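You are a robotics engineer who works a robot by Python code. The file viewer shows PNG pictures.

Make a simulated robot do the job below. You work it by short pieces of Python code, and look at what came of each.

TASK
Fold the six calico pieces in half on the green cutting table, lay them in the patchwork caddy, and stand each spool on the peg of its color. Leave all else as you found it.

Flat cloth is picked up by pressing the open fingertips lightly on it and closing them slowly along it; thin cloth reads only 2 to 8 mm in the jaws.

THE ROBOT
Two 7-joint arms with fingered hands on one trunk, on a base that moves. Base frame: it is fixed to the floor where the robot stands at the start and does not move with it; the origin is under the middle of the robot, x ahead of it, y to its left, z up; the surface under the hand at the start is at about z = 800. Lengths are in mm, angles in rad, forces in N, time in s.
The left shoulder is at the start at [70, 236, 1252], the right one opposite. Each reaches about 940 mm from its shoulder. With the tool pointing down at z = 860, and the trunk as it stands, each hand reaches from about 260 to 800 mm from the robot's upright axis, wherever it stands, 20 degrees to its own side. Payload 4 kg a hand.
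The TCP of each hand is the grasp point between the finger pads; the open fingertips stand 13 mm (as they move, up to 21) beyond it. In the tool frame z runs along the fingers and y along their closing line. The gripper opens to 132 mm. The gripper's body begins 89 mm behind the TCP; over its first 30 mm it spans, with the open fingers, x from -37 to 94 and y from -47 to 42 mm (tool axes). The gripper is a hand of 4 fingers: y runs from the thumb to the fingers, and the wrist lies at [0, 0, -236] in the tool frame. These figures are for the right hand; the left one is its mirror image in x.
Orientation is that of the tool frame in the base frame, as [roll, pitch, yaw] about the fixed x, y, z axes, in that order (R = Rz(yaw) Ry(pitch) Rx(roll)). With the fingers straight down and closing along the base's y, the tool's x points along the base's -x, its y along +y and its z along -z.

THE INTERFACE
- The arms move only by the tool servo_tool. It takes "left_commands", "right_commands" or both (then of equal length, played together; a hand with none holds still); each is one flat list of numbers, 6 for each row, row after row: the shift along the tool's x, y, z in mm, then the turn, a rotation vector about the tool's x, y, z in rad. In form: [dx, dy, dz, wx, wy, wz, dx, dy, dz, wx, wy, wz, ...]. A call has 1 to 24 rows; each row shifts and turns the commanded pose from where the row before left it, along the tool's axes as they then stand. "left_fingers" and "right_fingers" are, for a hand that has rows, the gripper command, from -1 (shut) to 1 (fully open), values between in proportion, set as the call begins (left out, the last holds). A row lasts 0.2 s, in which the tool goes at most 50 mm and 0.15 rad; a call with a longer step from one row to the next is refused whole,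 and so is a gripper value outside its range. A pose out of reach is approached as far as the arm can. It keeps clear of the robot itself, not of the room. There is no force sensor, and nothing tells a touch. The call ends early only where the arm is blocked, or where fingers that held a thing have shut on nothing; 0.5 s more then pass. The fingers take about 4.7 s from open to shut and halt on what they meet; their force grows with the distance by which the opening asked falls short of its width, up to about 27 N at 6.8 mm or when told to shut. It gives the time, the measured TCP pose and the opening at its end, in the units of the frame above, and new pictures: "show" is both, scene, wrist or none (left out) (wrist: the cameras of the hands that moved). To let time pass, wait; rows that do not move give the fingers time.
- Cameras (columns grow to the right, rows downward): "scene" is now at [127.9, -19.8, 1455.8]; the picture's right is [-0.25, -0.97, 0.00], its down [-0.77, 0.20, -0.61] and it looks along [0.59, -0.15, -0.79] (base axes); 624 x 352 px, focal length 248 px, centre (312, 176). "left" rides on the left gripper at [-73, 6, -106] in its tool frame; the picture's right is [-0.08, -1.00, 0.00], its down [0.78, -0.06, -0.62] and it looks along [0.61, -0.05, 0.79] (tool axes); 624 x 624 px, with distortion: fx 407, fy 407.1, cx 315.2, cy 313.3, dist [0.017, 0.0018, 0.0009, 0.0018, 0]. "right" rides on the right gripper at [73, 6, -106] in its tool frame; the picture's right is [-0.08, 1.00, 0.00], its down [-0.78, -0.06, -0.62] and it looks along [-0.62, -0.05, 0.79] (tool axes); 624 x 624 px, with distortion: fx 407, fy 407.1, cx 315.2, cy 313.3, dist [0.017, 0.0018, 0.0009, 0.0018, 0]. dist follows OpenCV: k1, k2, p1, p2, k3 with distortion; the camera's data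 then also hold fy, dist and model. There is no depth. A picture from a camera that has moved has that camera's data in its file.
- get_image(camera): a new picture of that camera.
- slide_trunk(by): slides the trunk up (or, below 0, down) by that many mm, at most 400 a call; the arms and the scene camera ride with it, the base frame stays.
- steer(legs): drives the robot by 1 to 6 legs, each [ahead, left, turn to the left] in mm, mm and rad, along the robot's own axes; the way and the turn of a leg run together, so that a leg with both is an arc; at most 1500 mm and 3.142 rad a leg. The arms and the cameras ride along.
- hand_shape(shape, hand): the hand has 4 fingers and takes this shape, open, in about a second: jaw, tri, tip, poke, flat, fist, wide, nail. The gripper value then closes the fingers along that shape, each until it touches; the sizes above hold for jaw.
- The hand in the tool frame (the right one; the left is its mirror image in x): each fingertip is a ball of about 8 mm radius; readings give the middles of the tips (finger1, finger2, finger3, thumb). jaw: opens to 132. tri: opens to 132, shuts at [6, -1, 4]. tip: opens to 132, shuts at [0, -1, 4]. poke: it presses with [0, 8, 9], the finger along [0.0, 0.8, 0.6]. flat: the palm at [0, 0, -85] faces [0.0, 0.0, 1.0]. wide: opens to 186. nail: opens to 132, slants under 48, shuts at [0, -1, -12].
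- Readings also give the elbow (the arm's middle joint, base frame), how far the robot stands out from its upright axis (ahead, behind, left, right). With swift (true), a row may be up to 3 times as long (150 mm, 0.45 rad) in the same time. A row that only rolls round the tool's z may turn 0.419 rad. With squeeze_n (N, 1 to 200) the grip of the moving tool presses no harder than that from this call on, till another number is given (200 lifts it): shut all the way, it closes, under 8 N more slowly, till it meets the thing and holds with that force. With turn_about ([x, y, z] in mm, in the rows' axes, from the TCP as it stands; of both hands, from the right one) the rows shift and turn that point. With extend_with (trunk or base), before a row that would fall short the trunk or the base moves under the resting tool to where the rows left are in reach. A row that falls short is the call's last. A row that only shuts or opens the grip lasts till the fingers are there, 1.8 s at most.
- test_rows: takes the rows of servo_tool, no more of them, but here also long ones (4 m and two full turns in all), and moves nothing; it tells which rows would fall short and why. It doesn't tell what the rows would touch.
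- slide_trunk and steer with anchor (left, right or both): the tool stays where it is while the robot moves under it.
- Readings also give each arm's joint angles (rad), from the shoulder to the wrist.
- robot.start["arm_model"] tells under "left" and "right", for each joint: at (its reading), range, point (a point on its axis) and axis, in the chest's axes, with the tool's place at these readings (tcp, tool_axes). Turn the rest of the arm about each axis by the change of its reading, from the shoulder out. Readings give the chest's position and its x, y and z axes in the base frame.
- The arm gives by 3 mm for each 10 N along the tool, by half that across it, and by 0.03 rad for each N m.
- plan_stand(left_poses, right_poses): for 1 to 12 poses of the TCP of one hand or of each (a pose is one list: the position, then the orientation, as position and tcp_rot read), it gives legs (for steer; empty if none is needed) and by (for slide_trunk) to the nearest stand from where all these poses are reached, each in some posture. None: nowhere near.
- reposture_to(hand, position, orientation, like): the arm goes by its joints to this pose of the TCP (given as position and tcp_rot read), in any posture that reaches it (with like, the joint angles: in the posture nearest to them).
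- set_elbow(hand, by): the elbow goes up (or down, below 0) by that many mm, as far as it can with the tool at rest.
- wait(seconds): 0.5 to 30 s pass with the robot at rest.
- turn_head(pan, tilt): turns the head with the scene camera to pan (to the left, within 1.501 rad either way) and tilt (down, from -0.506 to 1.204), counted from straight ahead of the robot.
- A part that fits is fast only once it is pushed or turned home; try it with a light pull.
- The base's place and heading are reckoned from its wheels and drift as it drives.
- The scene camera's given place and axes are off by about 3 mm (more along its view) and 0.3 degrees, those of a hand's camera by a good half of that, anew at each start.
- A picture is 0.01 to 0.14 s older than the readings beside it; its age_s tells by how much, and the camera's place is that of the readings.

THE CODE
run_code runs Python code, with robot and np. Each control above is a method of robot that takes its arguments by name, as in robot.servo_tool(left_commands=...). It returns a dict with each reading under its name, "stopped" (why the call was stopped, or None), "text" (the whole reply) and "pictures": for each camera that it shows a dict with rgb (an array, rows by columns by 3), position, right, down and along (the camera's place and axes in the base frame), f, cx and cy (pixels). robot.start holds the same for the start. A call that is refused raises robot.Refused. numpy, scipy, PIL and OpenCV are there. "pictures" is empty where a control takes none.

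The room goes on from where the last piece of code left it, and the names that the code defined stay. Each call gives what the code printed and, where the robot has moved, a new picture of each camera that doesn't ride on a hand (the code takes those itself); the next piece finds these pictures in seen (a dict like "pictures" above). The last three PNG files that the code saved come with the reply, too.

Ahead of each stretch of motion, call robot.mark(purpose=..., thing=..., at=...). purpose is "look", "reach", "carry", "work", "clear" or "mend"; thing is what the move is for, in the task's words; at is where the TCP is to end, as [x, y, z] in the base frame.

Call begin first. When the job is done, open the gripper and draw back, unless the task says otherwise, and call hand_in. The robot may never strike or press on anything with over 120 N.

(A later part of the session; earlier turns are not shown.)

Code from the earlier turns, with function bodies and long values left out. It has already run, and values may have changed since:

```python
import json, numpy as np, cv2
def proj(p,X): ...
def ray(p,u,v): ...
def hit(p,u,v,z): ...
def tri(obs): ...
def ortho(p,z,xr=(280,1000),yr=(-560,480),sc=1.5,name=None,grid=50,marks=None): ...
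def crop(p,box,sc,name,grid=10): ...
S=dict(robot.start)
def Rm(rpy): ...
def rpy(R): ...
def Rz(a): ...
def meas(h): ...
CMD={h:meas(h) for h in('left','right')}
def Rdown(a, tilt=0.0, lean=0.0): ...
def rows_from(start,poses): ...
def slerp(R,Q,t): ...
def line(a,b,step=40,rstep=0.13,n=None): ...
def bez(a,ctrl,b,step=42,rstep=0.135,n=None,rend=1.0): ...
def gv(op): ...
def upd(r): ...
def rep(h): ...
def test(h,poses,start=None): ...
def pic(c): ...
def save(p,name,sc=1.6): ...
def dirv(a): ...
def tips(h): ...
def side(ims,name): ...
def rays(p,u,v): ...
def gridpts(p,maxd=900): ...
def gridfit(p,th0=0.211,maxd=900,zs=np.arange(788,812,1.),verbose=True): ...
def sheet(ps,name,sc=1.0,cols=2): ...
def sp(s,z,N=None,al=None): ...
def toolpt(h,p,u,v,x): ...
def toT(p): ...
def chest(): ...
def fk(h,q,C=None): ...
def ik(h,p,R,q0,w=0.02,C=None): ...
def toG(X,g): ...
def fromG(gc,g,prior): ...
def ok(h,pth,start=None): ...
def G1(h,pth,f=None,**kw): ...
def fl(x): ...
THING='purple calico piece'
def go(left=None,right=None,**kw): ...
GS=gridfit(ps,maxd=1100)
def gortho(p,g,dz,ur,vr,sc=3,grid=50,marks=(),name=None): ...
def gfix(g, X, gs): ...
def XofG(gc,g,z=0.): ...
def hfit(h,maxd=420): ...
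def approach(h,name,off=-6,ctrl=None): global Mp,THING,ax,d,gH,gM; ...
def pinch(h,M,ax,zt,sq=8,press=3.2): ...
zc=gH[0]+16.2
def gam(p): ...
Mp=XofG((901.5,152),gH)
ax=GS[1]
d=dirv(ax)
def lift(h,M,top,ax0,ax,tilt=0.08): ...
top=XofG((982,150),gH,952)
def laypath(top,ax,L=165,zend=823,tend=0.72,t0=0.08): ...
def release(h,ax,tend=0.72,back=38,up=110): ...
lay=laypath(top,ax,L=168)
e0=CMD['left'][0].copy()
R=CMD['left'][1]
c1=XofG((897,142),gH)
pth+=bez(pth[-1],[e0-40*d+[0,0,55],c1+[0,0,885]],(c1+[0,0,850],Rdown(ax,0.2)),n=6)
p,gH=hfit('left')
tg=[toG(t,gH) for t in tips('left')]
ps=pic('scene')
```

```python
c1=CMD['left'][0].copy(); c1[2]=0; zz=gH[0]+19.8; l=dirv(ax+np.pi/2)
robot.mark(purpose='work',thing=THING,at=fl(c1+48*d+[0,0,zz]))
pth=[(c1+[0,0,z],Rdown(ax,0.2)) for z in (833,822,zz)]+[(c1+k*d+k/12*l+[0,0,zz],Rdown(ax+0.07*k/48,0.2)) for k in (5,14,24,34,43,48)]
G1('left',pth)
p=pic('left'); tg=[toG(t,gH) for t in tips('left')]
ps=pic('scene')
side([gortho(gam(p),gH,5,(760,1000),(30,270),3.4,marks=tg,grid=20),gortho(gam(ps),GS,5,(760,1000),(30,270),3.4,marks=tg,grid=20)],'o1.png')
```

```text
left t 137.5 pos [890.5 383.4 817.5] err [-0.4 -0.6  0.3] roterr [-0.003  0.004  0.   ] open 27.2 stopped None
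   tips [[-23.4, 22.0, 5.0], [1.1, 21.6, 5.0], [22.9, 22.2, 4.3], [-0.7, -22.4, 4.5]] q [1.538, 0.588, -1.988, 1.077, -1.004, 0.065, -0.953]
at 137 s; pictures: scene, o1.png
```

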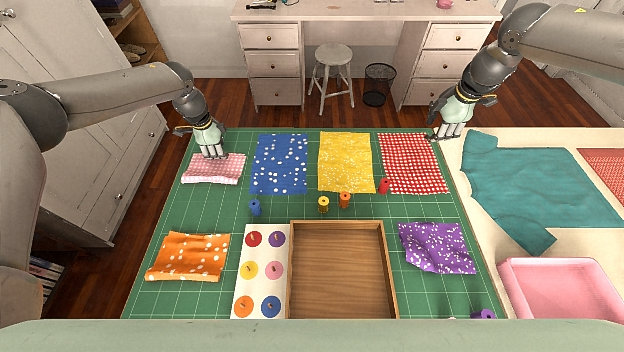

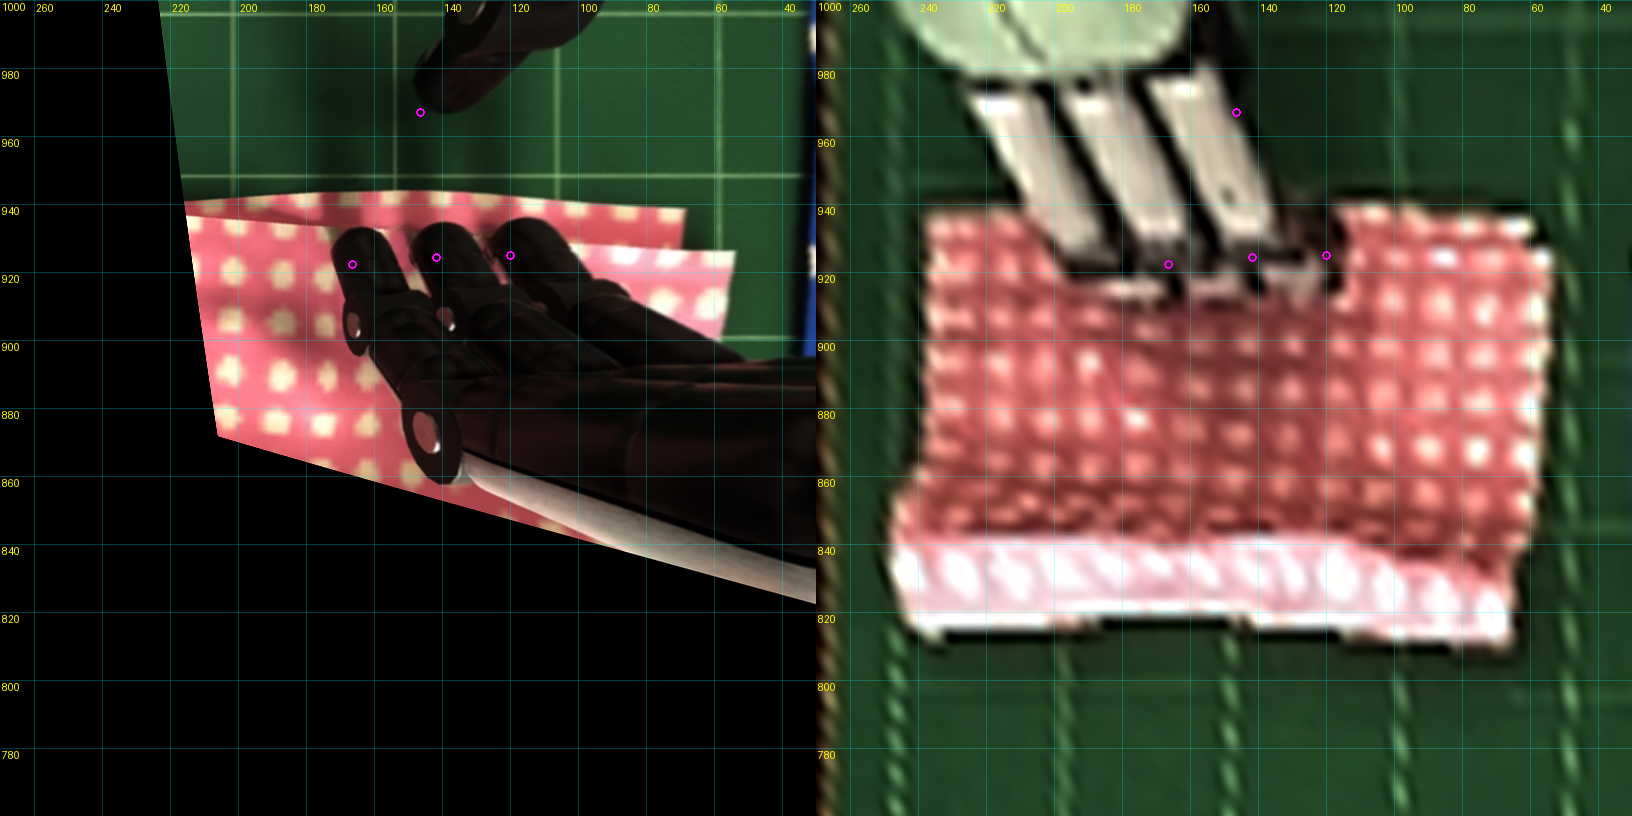

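```python
c2=CMD['left'][0].copy(); c2[2]=0; R=CMD['left'][1]
robot.mark(purpose='work',thing=THING,at=fl(c2+15*d+[0,0,zz-1.5]))
G1('left',[(c2+[0,0,zz-1.5],R)]+[(c2+k*d+[0,0,zz-1.5],R) for k in (4,10,15)]+[(c2+15*d+[0,0,828],R),(c2+15*d+[0,0,850],R)])
p=pic('left'); 
imA=gortho(gam(p),gH,5,(760,1000),(30,270),3.4,grid=20)
approach('left','blue',off=-7,ctrl=[c2+15*d+[0,0,900],[900,165,905]])
ps=pic('scene')
side([imA,gortho(gam(ps),GS,5,(760,1000),(30,270),3.4,grid=20)],'o2.png'); save(pic('left'),'left.png',1.5)
```

```text
left t 139.2 pos [905.4 387.  850.4] err [-0.2 -0.4  0.4] roterr [-0.005  0.001 -0.002] open 27.5 stopped None
   tips [[-23.4, 22.0, 5.0], [1.1, 21.6, 5.0], [22.9, 22.2, 4.3], [-0.7, -22.4, 4.5]] q [1.587, 0.562, -1.979, 1.026, -1.058, 0.108, -0.977]
left t 142.1 pos [897.  160.4 855.5] err [-0.2  0.2  0.5] roterr [ 0.003 -0.002  0.001] open 63.0 stopped None
   tips [[-23.0, 40.4, 5.2], [-0.1, 39.2, 5.5], [22.9, 38.5, 4.9], [0.1, -40.7, 4.1]] q [1.573, 0.168, -1.922, 0.976, -1.281, 0.195, -0.73]
n 804 z,th,u0,v0 [796.171   0.235  11.261 -28.955] med res 0.4
corr [-2.216  8.706  0.   ] dth 0.009015175666760133
at 142 s; pictures: scene, o1.png, o2.png, left.png
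```

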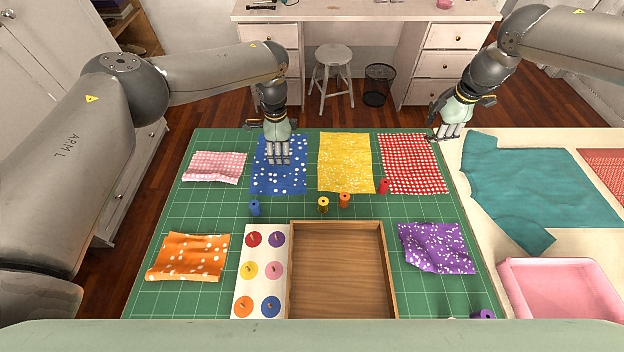

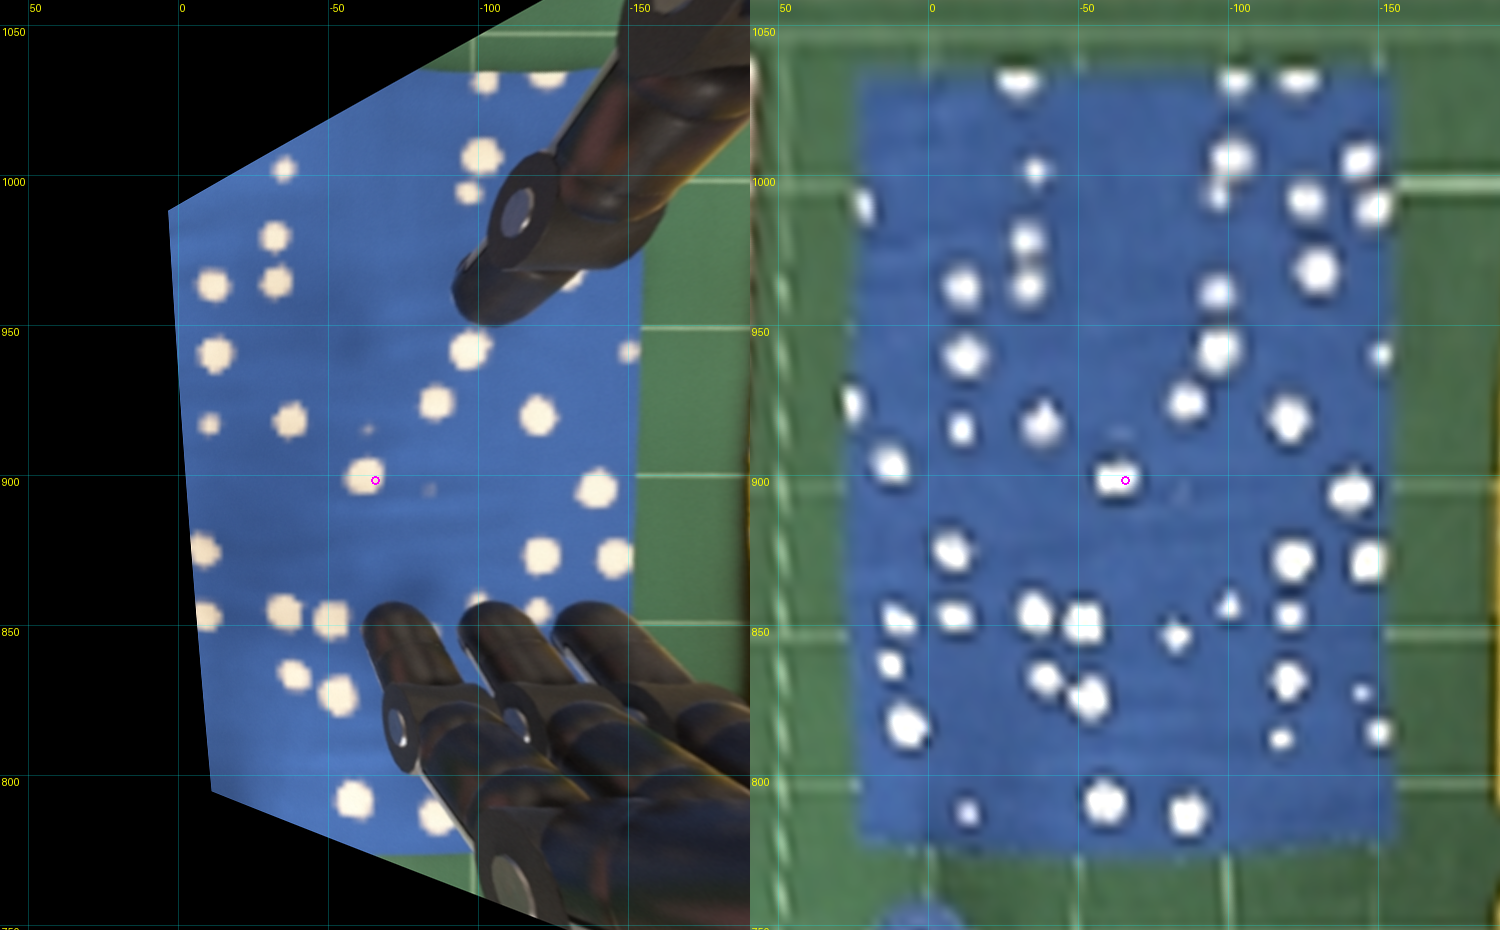

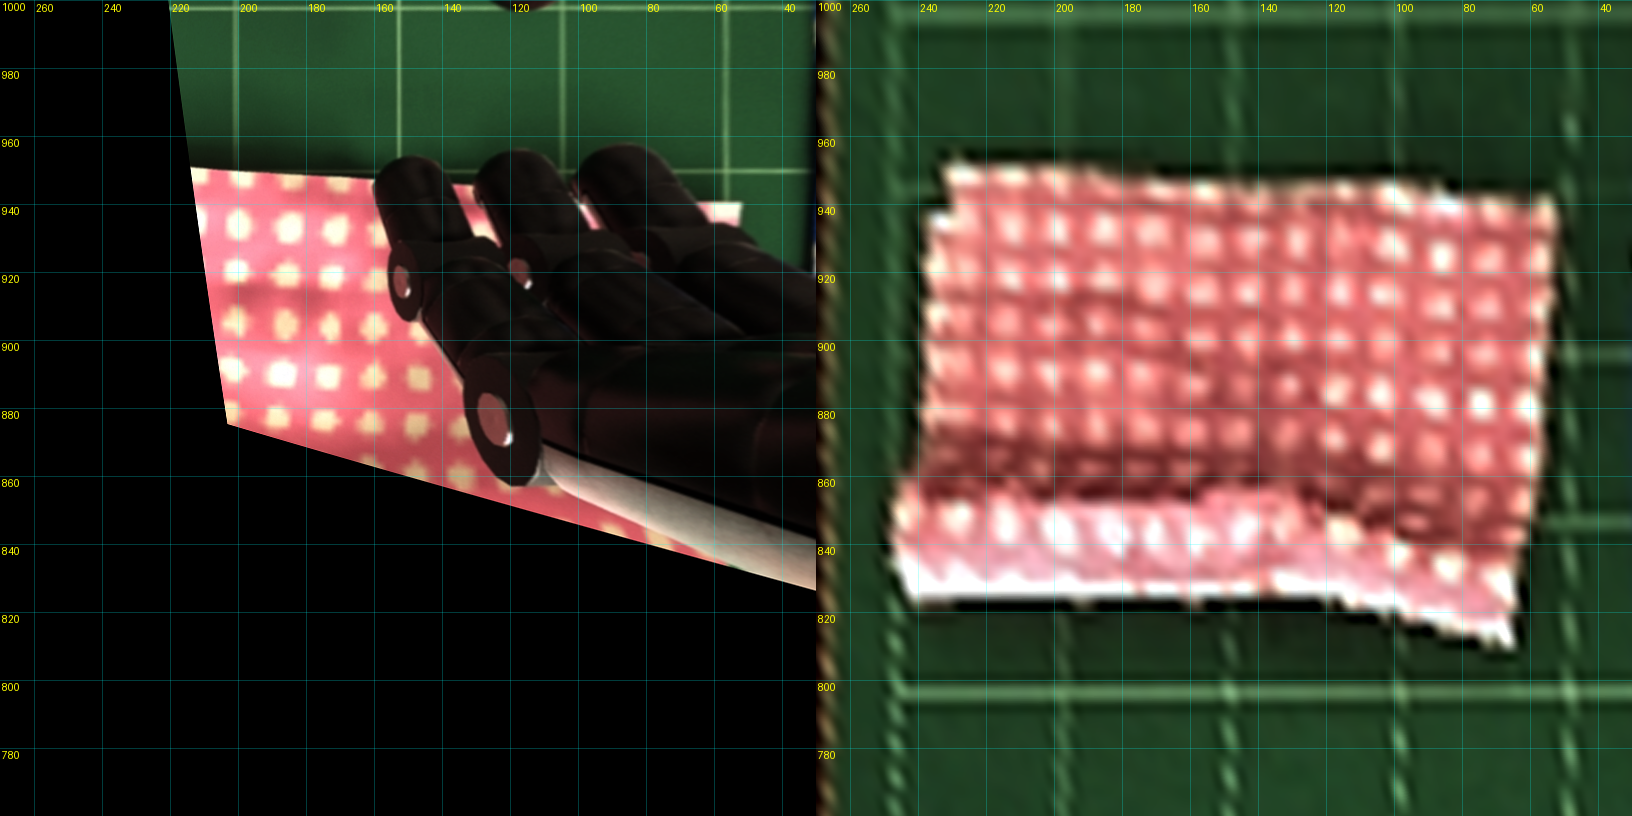

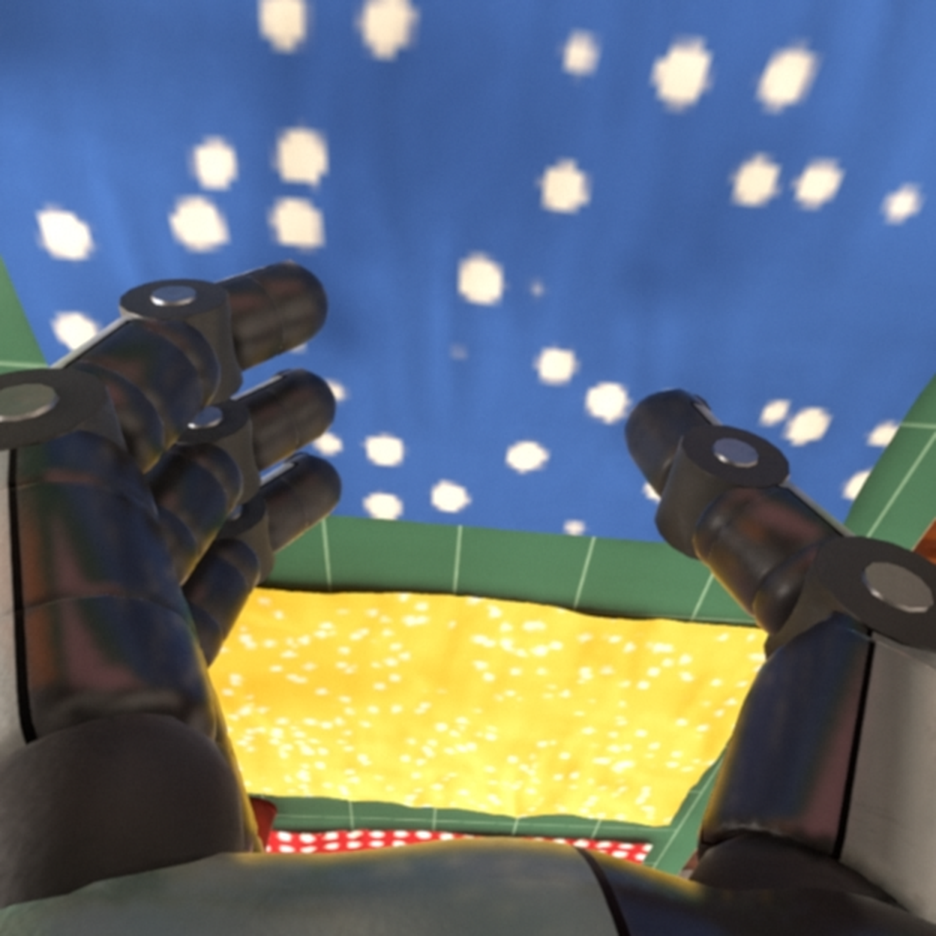

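```python
def press_start(h,M,ax,zt,op=56,op1=40,press=3.0):
    global zc,Rp
    Rp=Rdown(ax,-0.008); M=np.array([M[0],M[1],0.]); zc=zt+16.2
    z0=CMD[h][0][2]
    G1(h,[(M+[0,0,z],Rp) for z in ((z0+zc)/2+4,zc+12,zc+5,zc,zc-press)],op,squeeze_n=20)
    ims=[pic(h)]
    robot.mark(purpose='work',thing=THING,at=fl(M+[0,0,zc]))
    r=go(**{h:[(M+[0,0,zc-press],Rp)],h[0]+'f':op1}); ims.append(pic(h))
    sheet(ims,h+'.png',1.4,2)
ax+=0.009; d=dirv(ax)
press_start('left',Mp,ax,gH[0])
```

```text
left t 143.3 pos [894.8 168.8 812.2] err [-0.2 -0.1  2.8] roterr [0.003 0.001 0.001] open 55.0 stopped None
   tips [[-23.3, 35.5, 6.1], [-0.7, 35.1, 4.9], [22.5, 35.1, 5.0], [-0.6, -37.8, 3.0]] q [1.499, 0.15, -1.951, 0.902, -1.22, 0.183, -0.759]
STOPPED stopped in row 1 (left hand): the held thing left the tool; the commanded pose is now the measured one
time: 145.5
left_position: [896.7, 169.6, 812.9]
left_tcp_rot: [3.133, 0.005, -1.328]
left_opening: 40.5
left_shape: jaw
left_fingertips: [[-22.7, 29.2, 4.0], [-0.4, 27.8, 5.7], [23.0, 29.7, 5.0], [0.5, -28.9, 3.1]]
left_joint angles: [1.501, 0.145, -1.955, 0.89, -1.222, 0.188, -0.766]
left_elbow: [639.0, 255.1, 1219.1]
right_position: [997.4, -279.2, 957.4]
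right_tcp_rot: [-2.883, -0.002, -1.18]
right_opening: 28.8
right_shape: jaw
right_fingertips: [[22.7, 22.8, 5.2], [0.0, 21.9, 6.7], [-23.1, 21.9, 5.0], [0.7, -23.4, 3.5]]
right_joint angles: [1.862, 0.864, -2.005, 1.522, -1.136, 0.07, -1.065]
right_elbow: [703.1, -487.9, 1312.9]
left joints allow a turn about the tool's z of: [2.618, -4.014]
trunk travel left (down, up): [-734.0, 206.0]
robot x, y, heading: [292.9, -91.2, 0.228]
stands out: [720.0, 290.0, 330.0, 560.0]
chest position: [297.3, -89.7, 1254.5]
chest axes: [[0.9739, 0.2271, -0.0043], [-0.2271, 0.9739, 0.0013], [0.0044, -0.0003, 1.0]]
head pan, tilt: [0.0, 0.949]
stopped in row 1 (left hand): the held thing left the tool; the commanded pose is now the measured one
left t 145.5 pos [896.7 169.6 812.9] err [1.7 0.7 3.5] roterr [0.005 0.002 0.001] open 40.5 stopped stopped in row 1 (left hand): the held thing left the tool; the commanded pose is now the measured one
   tips [[-22.7, 29.2, 4.0], [-0.4, 27.8, 5.7], [23.0, 29.7, 5.0], [0.5, -28.9, 3.1]] q [1.501, 0.145, -1.955, 0.89, -1.222, 0.188, -0.766]
at 145 s; pictures: scene, left.png
```

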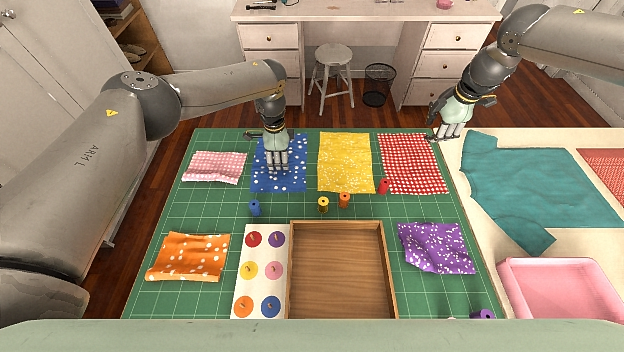

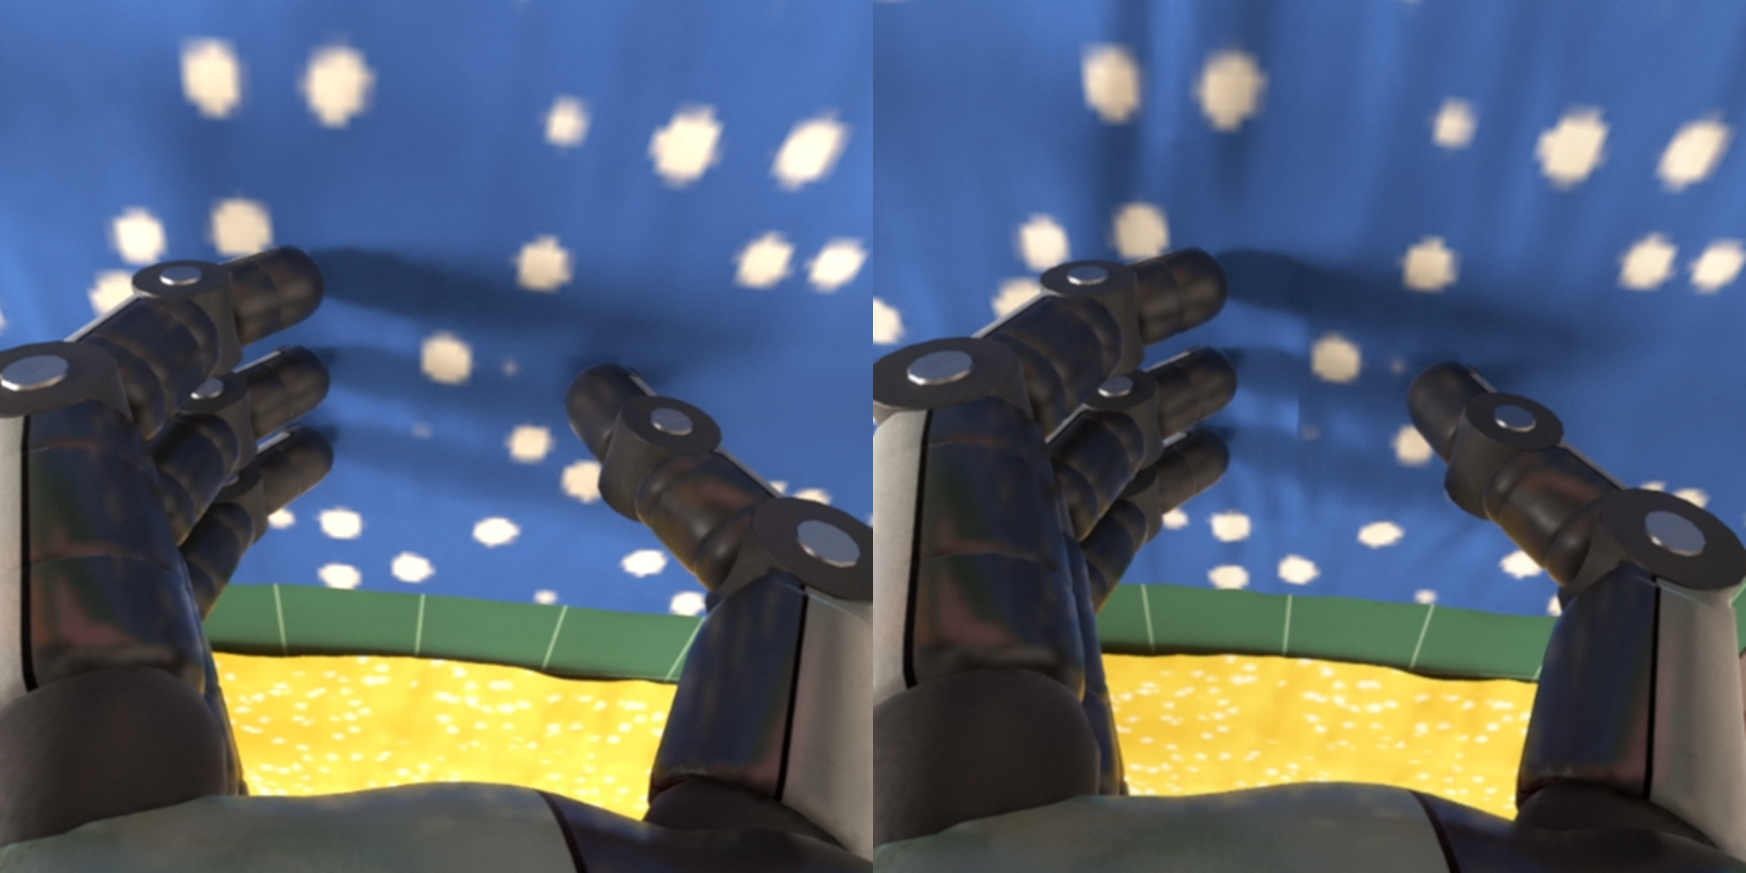

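```python
Mp=Mp+3*d
Rp=Rdown(ax,-0.035)
robot.mark(purpose='mend',thing=THING,at=fl(Mp+[0,0,zc-4]))
G1('left',[(Mp+[0,0,zc+5],Rp)],quiet=True)
G1('left',[(Mp+[0,0,z],Rp) for z in (zc+7,zc+7,zc+5,zc+1,zc-4)],68)
ims=[pic('left')]
robot.mark(purpose='work',thing=THING,at=fl(Mp+[0,0,zc]))
go(left=[(Mp+[0,0,zc-4],Rp)],lf=46); ims.append(pic('left'))
sheet(ims,'left.png',1.4,2)
```

```text
left t 147.7 pos [898.2 169.4 811.6] err [ 0.3 -0.2  3.2] roterr [ 0.001 -0.013  0.003] open 66.0 stopped None
   tips [[-23.2, 41.9, 4.5], [0.2, 42.1, 5.3], [22.7, 42.1, 5.6], [-0.1, -42.3, 3.0]] q [1.492, 0.119, -1.965, 0.826, -1.229, 0.227, -0.798]
left t 149.2 pos [896.4 168.7 809.9] err [-1.5 -0.9  1.5] roterr [-0.002  0.001  0.003] open 32.2 stopped None
   tips [[-23.6, 22.5, 4.4], [-0.1, 18.2, 3.0], [23.3, 20.6, 3.4], [0.4, -15.9, -1.5]] q [1.489, 0.11, -1.97, 0.81, -1.234, 0.241, -0.805]
at 149 s; pictures: scene, left.png
```

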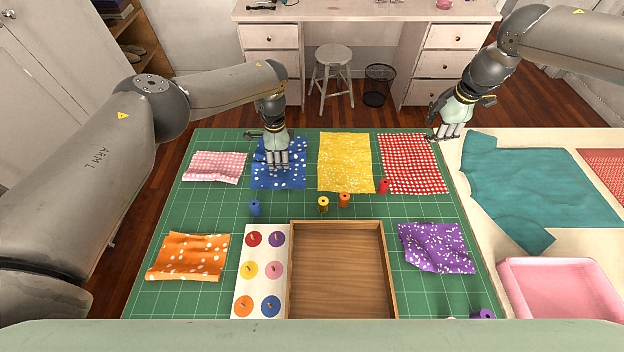

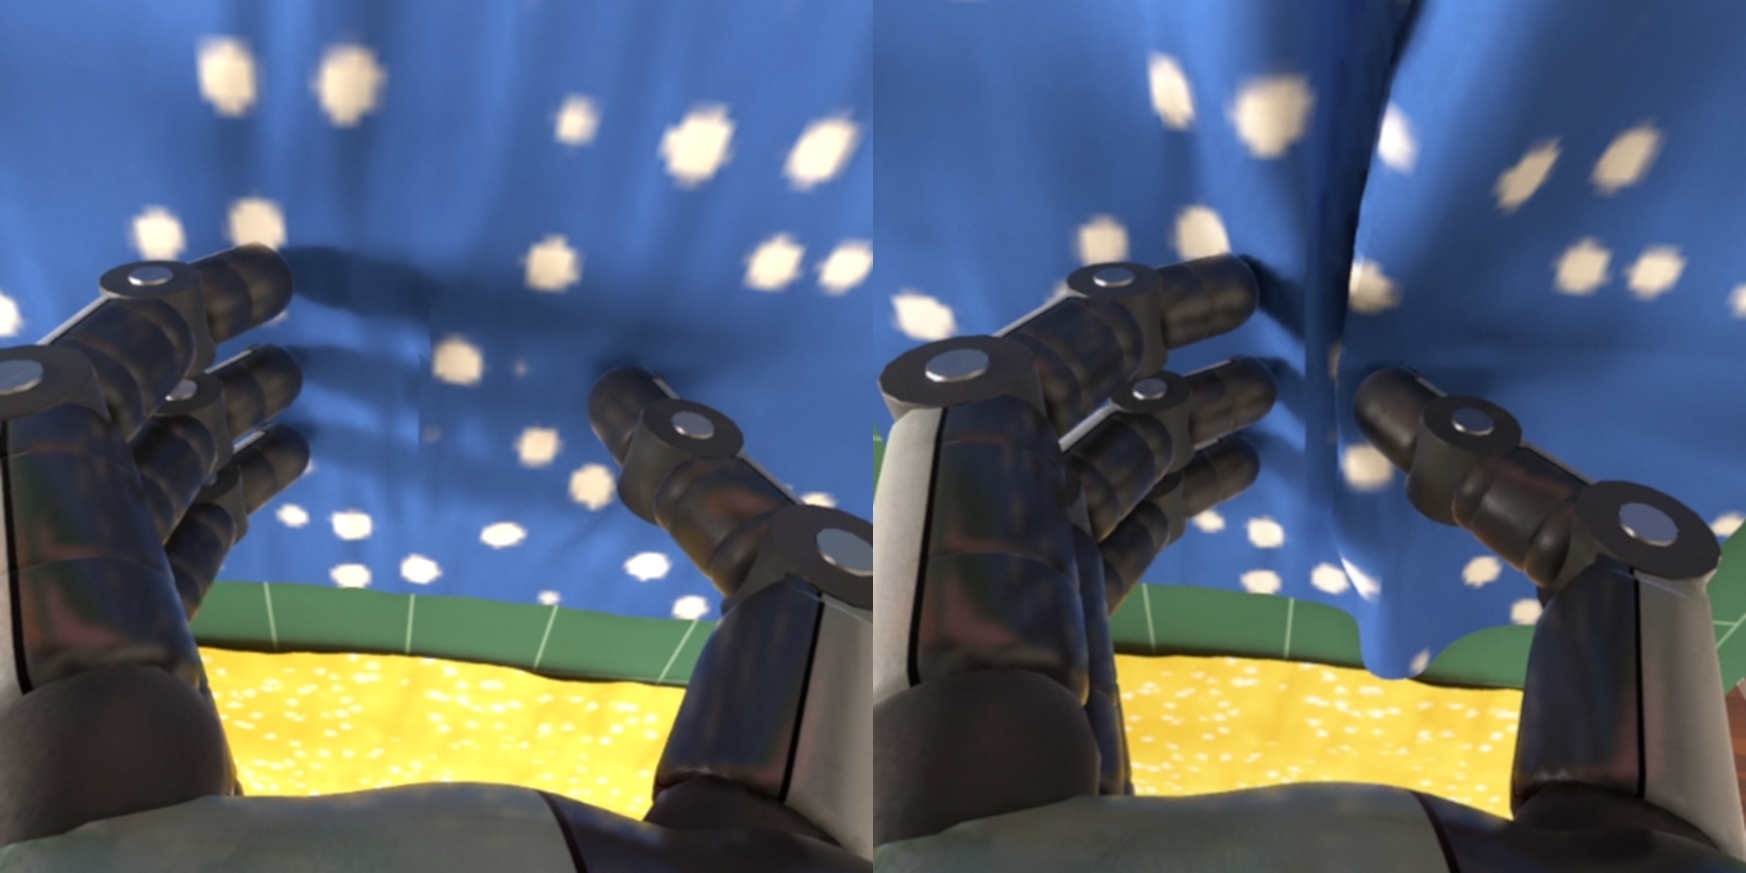

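```python
p=pic('left'); crop(p,(180,0,480,520),2.6,'left.png',grid=0)
tg=[toG(t,gH) for t in tips('left')]; print(tg)
ps=pic('scene')
side([gortho(p,gH,5,(770,1040),(-175,45),3.6,marks=tg,grid=20),gortho(ps,GS,5,(770,1040),(-175,45),3.6,marks=tg,grid=20)],'o1.png')
```

```text
[array([876.894, -42.788]), array([881.46 , -66.244]), array([879.265, -89.666]), array([915.705, -66.42 ])]
at 150 s; pictures: left.png, o1.png
```

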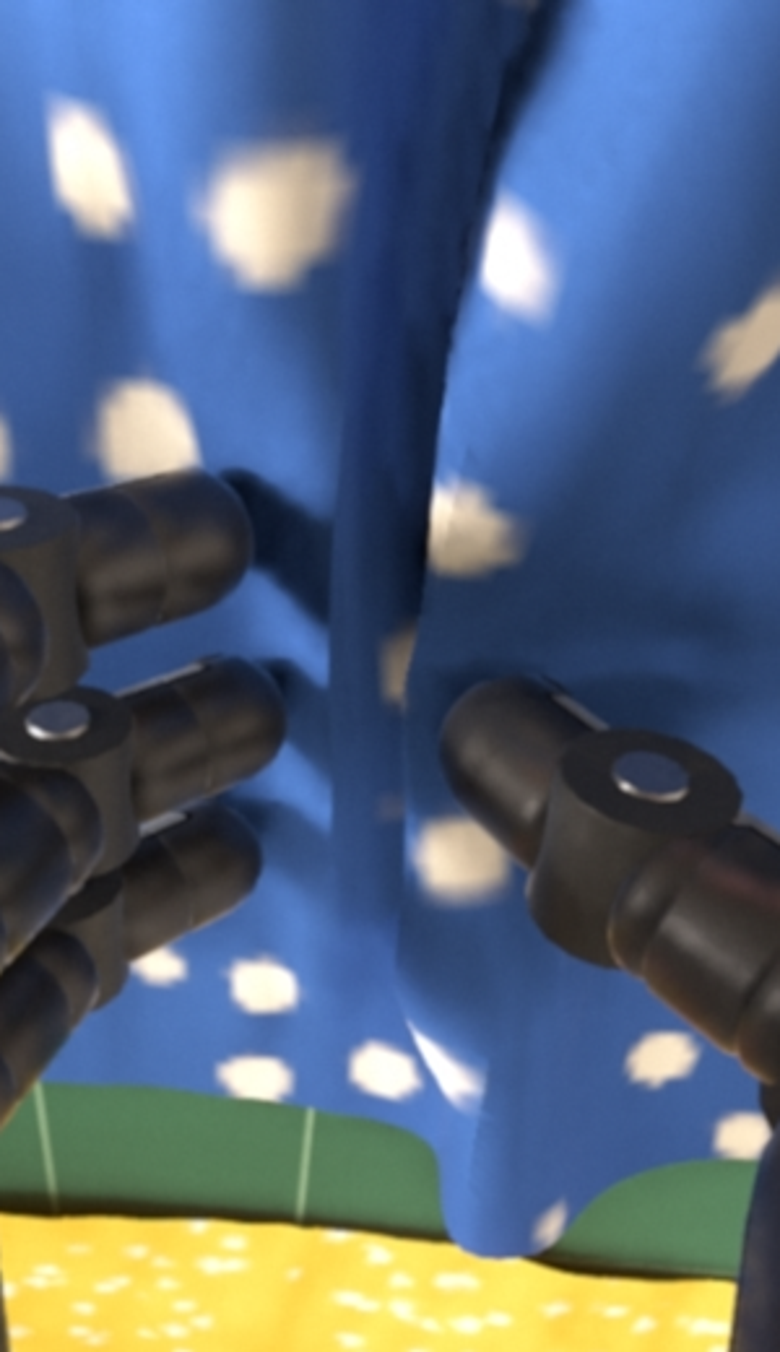

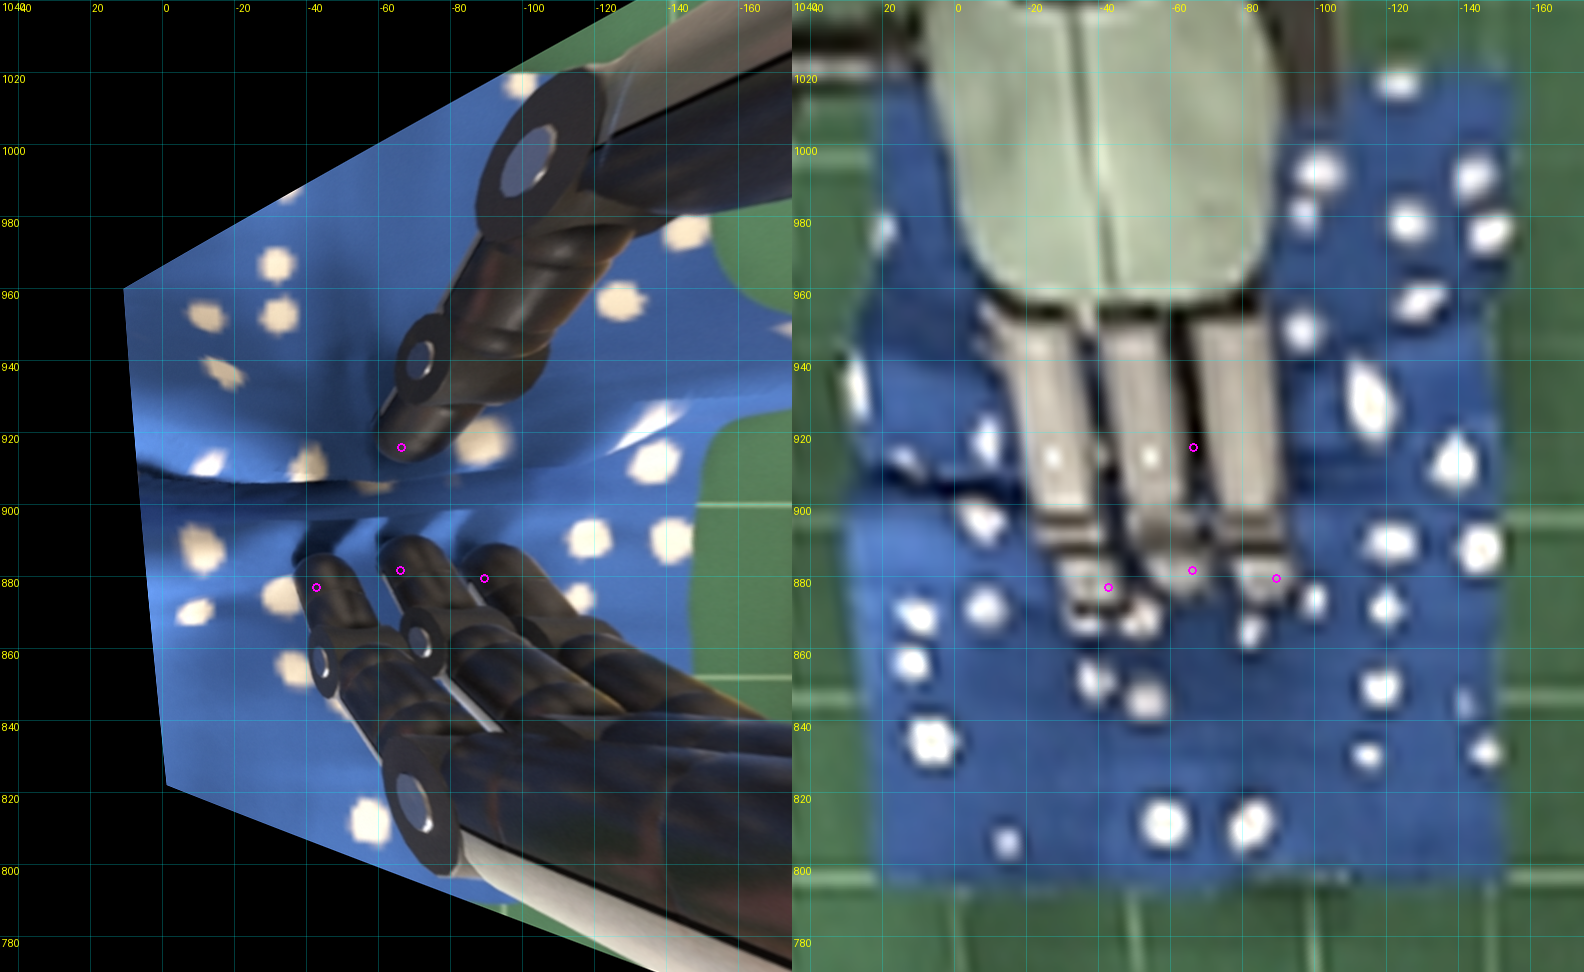

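```python
robot.mark(purpose='mend',thing=THING,at=fl(Mp+[0,0,zc-4]))
go(left=[(Mp+[0,0,zc-4],Rp)]*6,lf=84)
p=pic('left'); save(p,'left.png',1.5)
tg=[toG(t,gH) for t in tips('left')]; print(tg)
ps=pic('scene')
side([gortho(p,gH,3,(750,1050),(-175,45),3.3,marks=tg,grid=20),gortho(ps,GS,3,(750,1050),(-175,45),3.3,marks=tg,grid=20)],'o1.png')
```

```text
left t 152.0 pos [900.3 169.6 812. ] err [ 2.4 -0.   3.6] roterr [-0.001 -0.013  0.003] open 60.0 stopped None
   tips [[-22.8, 37.3, 5.0], [0.9, 37.6, 4.8], [23.4, 38.7, 6.4], [0.5, -40.2, 3.1]] q [1.494, 0.117, -1.965, 0.822, -1.227, 0.229, -0.799]
[array([866.147, -43.77 ]), array([866.072, -67.471]), array([865.145, -89.986]), array([943.883, -66.348])]
at 152 s; pictures: scene, left.png, o1.png
```

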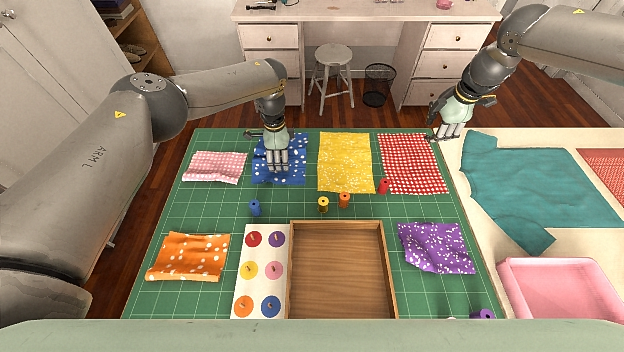

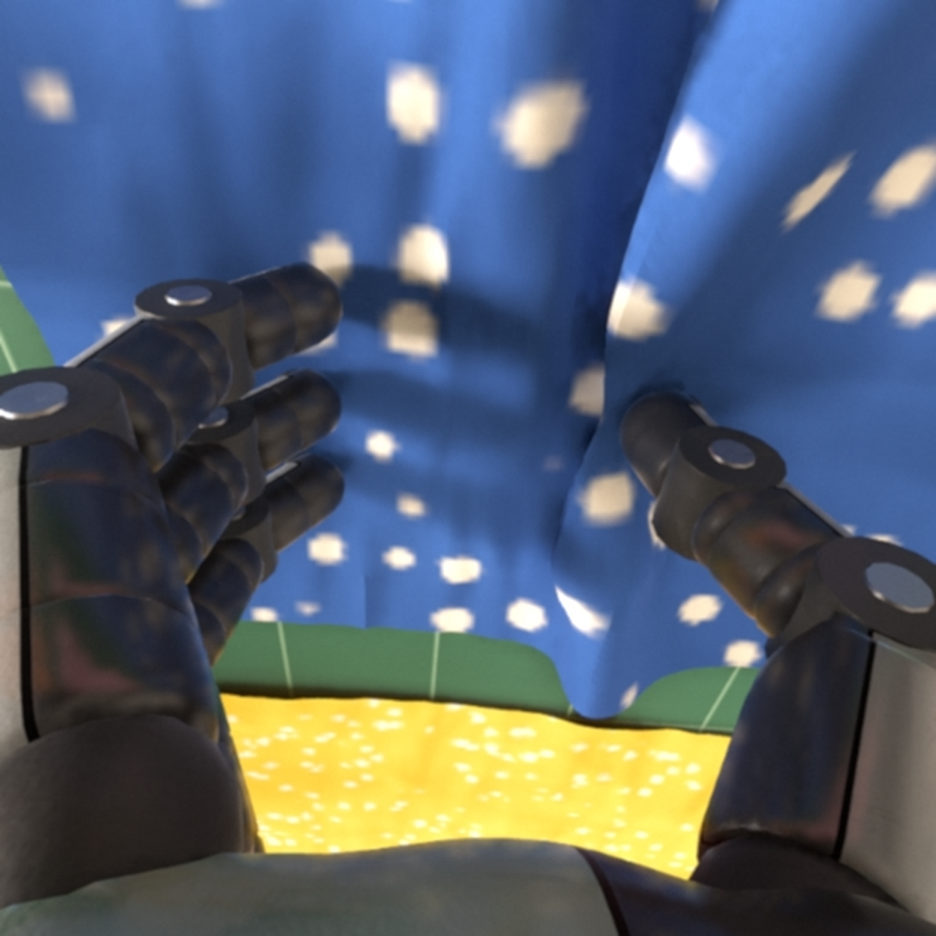

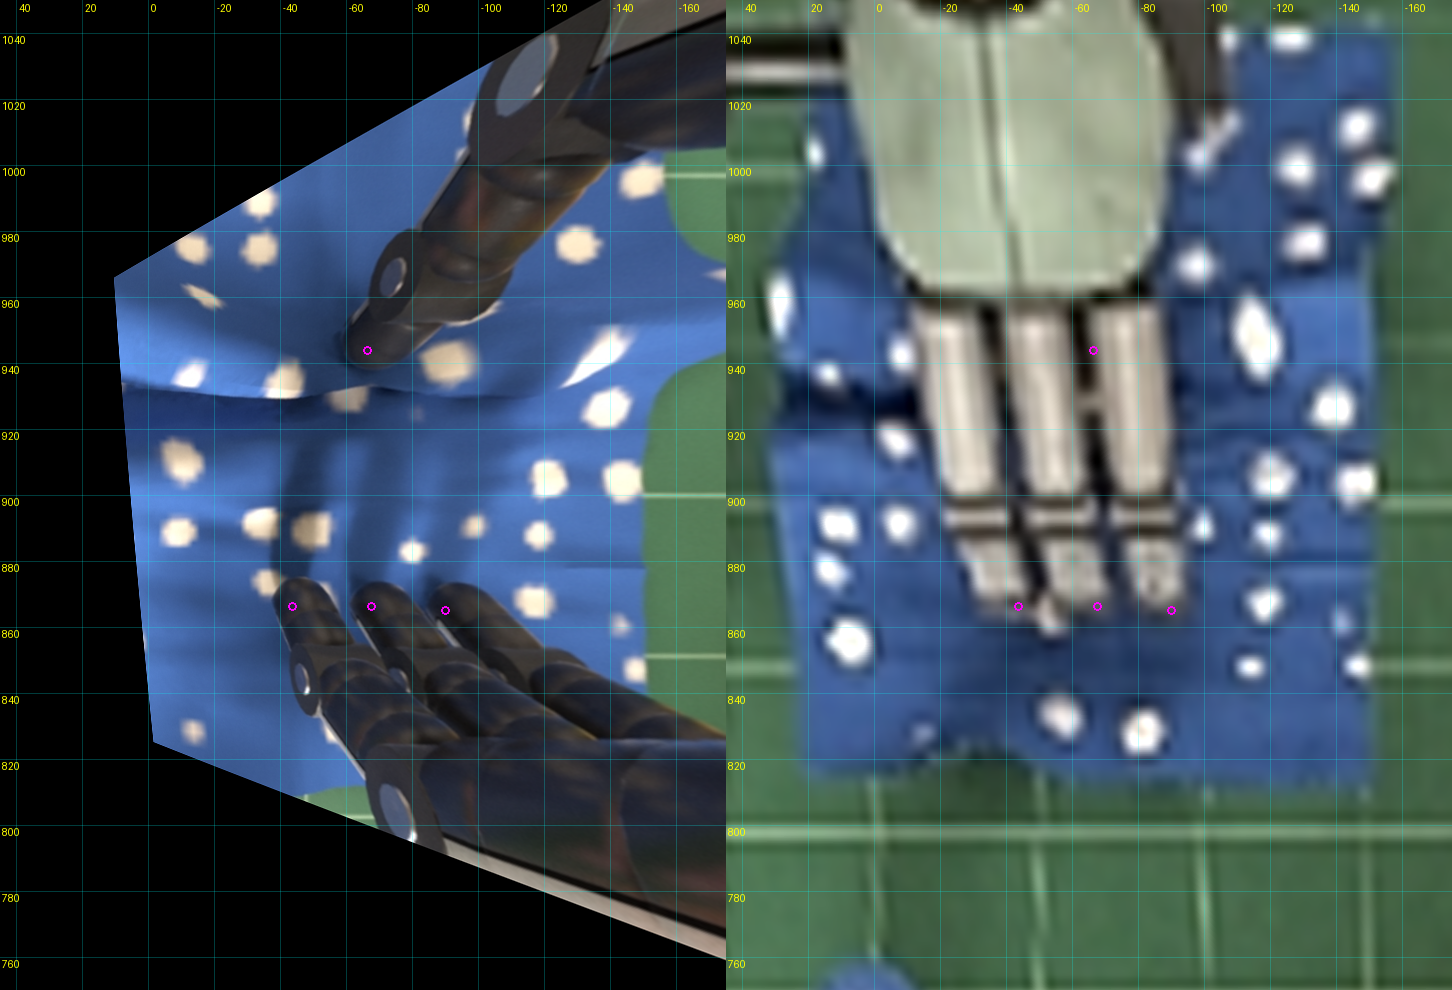

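```python
def reseat(h,gc,op,op1,bias=-0.02,press=3.5,up=17):
    global Mp,Rp
    Mp=XofG(gc,gH); Rp=Rdown(ax,bias); c0=CMD[h][0].copy(); c0[2]=0
    G1(h,[(c0+[0,0,zc+8],Rp),(c0*.8+Mp*.2+[0,0,zc+up],Rp)],quiet=True)
    G1(h,[(CMD[h][0]*[.5,.5,0]+Mp/2+[0,0,zc+up+2],Rp),(Mp+[0,0,zc+up+1],Rp),(Mp+[0,0,zc+up-2],Rp),(Mp+[0,0,zc+9],Rp),(Mp+[0,0,zc+2],Rp),(Mp+[0,0,zc-press],Rp)],op)
    ims=[pic(h)]
    robot.mark(purpose='work',thing=THING,at=fl(Mp+[0,0,zc]))
    go(**{h:[(Mp+[0,0,zc-press],Rp)],h[0]+'f':op1}); ims.append(pic(h))
    sheet(ims,h+'.png',1.4,2)
_go0=go
robot.mark(purpose='mend',thing=THING,at=fl(XofG((929,-65),gH,zc-3)))
reseat('left',(929,-65),42,20)
```

```text
left t 154.7 pos [926.3 175.8 811.2] err [ 1.7 -0.9  2.3] roterr [-0.002 -0.002  0.001] open 42.2 stopped None
   tips [[-22.2, 29.0, 4.9], [0.3, 29.3, 5.4], [23.0, 28.8, 4.1], [0.2, -29.4, 3.3]] q [1.463, -0.04, -2.089, 0.497, -1.222, 0.401, -0.923]
left t 156.0 pos [925.2 176.3 808. ] err [ 0.6 -0.4 -0.9] roterr [-0.003  0.002 -0.   ] open 18.8 stopped None
   tips [[-23.3, 10.6, 2.2], [-0.4, 11.6, 1.5], [22.3, 9.9, 2.1], [0.0, -7.0, -3.0]] q [1.461, -0.035, -2.086, 0.506, -1.22, 0.394, -0.922]
at 156 s; pictures: scene, left.png
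```

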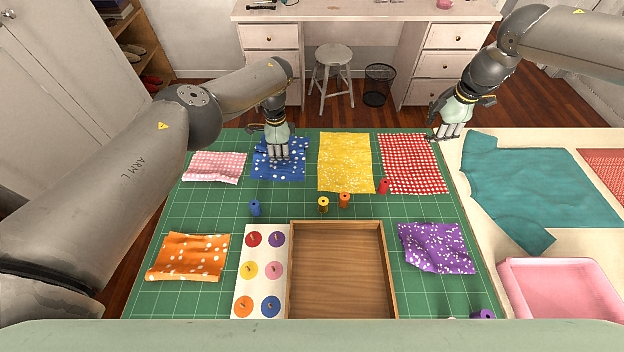

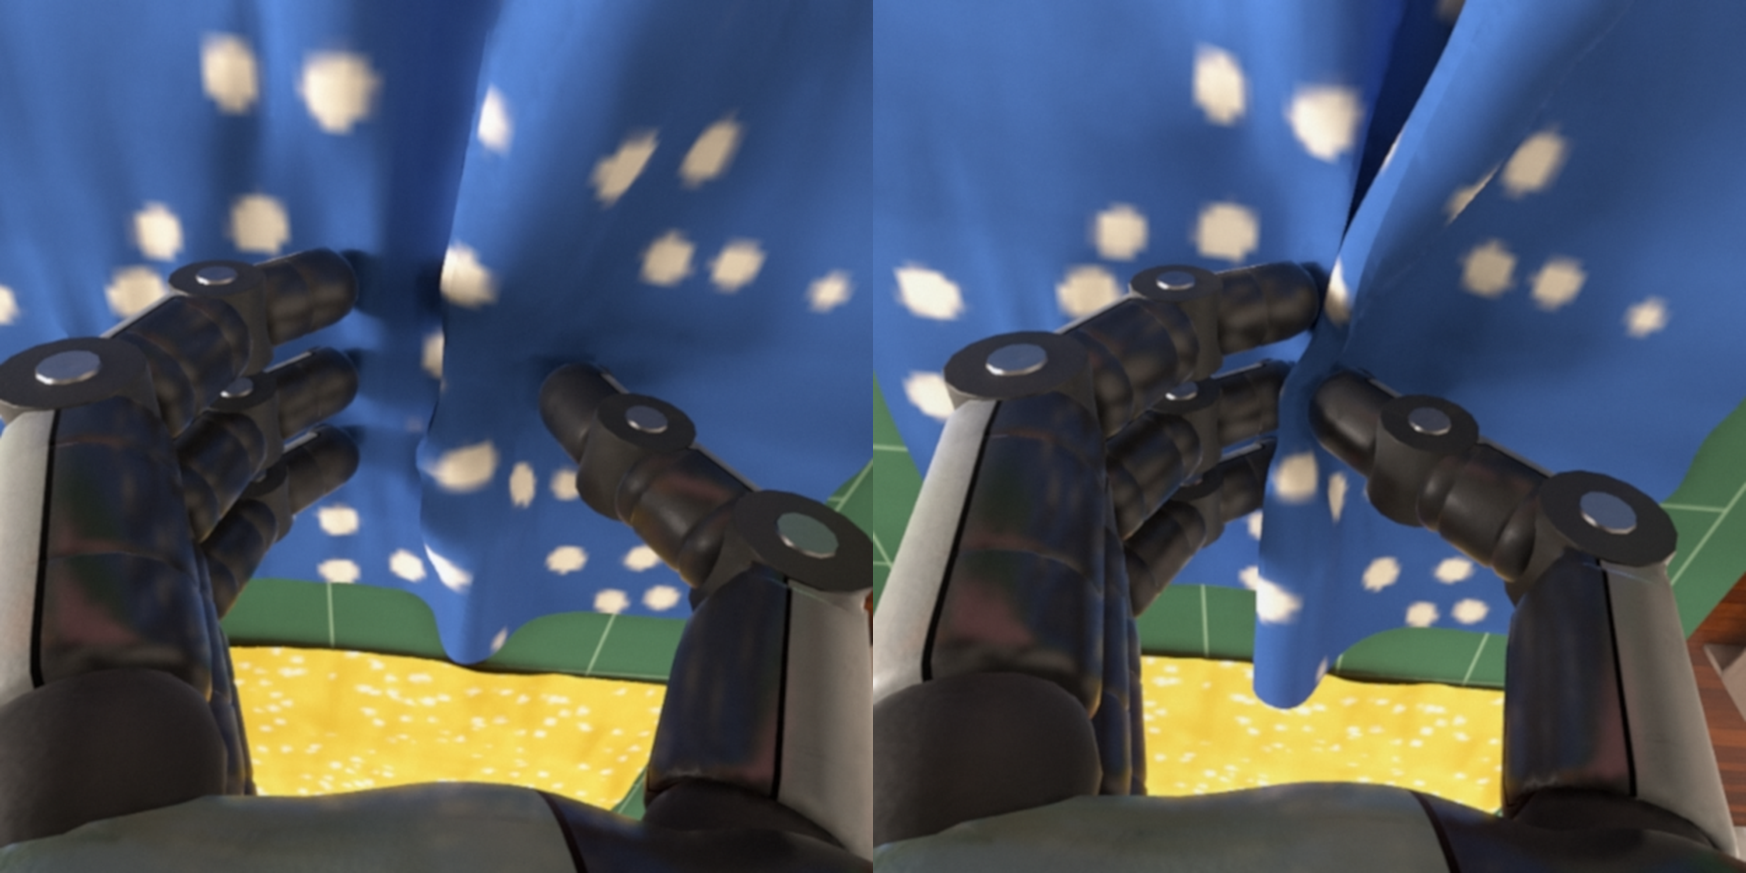

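```python
def shut(h,sq=8):
    return go(**{h:[(Mp+[0,0,zc+z],Rp) for z in (-2.5,-1.5,-0.5,0,0.3)],h[0]+'f':0},squeeze_n=sq)
def liftpath(M,top,ax0,ax,tilt):
    M=np.array([M[0],M[1],0.])
    pth=[(M+[0,0,822],Rdown(ax0))]; return pth+bez(pth[-1],[M+[0,0,top[2]-25]],(top,Rdown(ax,tilt)),n=8)
def findtop(h,v,z,ax0,ax,us=(1010,1000,990,980,970,960),tilts=(0.08,0.16)):
    for u in us:
        for t in tilts:
            top=XofG((u,v),gH,z); pth=liftpath(Mp,top,ax0,ax,t)
            if 'every row is in reach' in test(h,pth): return top,t,pth,u
shut('left')
ax0=ax; ax=gH[1]; d=dirv(ax)
top,t0,pth,u=findtop('left',-68,945,ax0,ax); print(u,t0)
robot.mark(purpose='work',thing=THING,at=fl(top))
G1('left',pth)
p=pic('left'); save(p,'left.png',1.3)
ps=pic('scene'); crop(ps,(220,70,350,200),7,'scene.png')
```

```text
left t 159.4 pos [923.6 177.2 812.1] err [-1.   0.5 -0.6] roterr [-0.     0.001  0.001] open 2.5 stopped None
   tips [[-22.3, 5.1, 4.2], [-1.0, 8.7, 5.3], [23.4, 5.0, 3.8], [0.5, -8.3, 1.8]] q [1.473, -0.005, -2.053, 0.562, -1.227, 0.356, -0.906]
1010 0.16
left t 162.3 pos [1003.   192.5  944.2] err [-1.  -0.1 -0.8] roterr [-0.002 -0.001  0.   ] open 1.0 stopped None
   tips [[-22.5, 3.1, 4.1], [-1.0, 8.7, 5.3], [23.2, 4.3, 4.1], [0.5, -8.3, 1.8]] q [1.649, -0.126, -2.222, 0.349, -1.227, 0.56, -0.96]
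at 163 s; pictures: scene, left.png, scene.png
```

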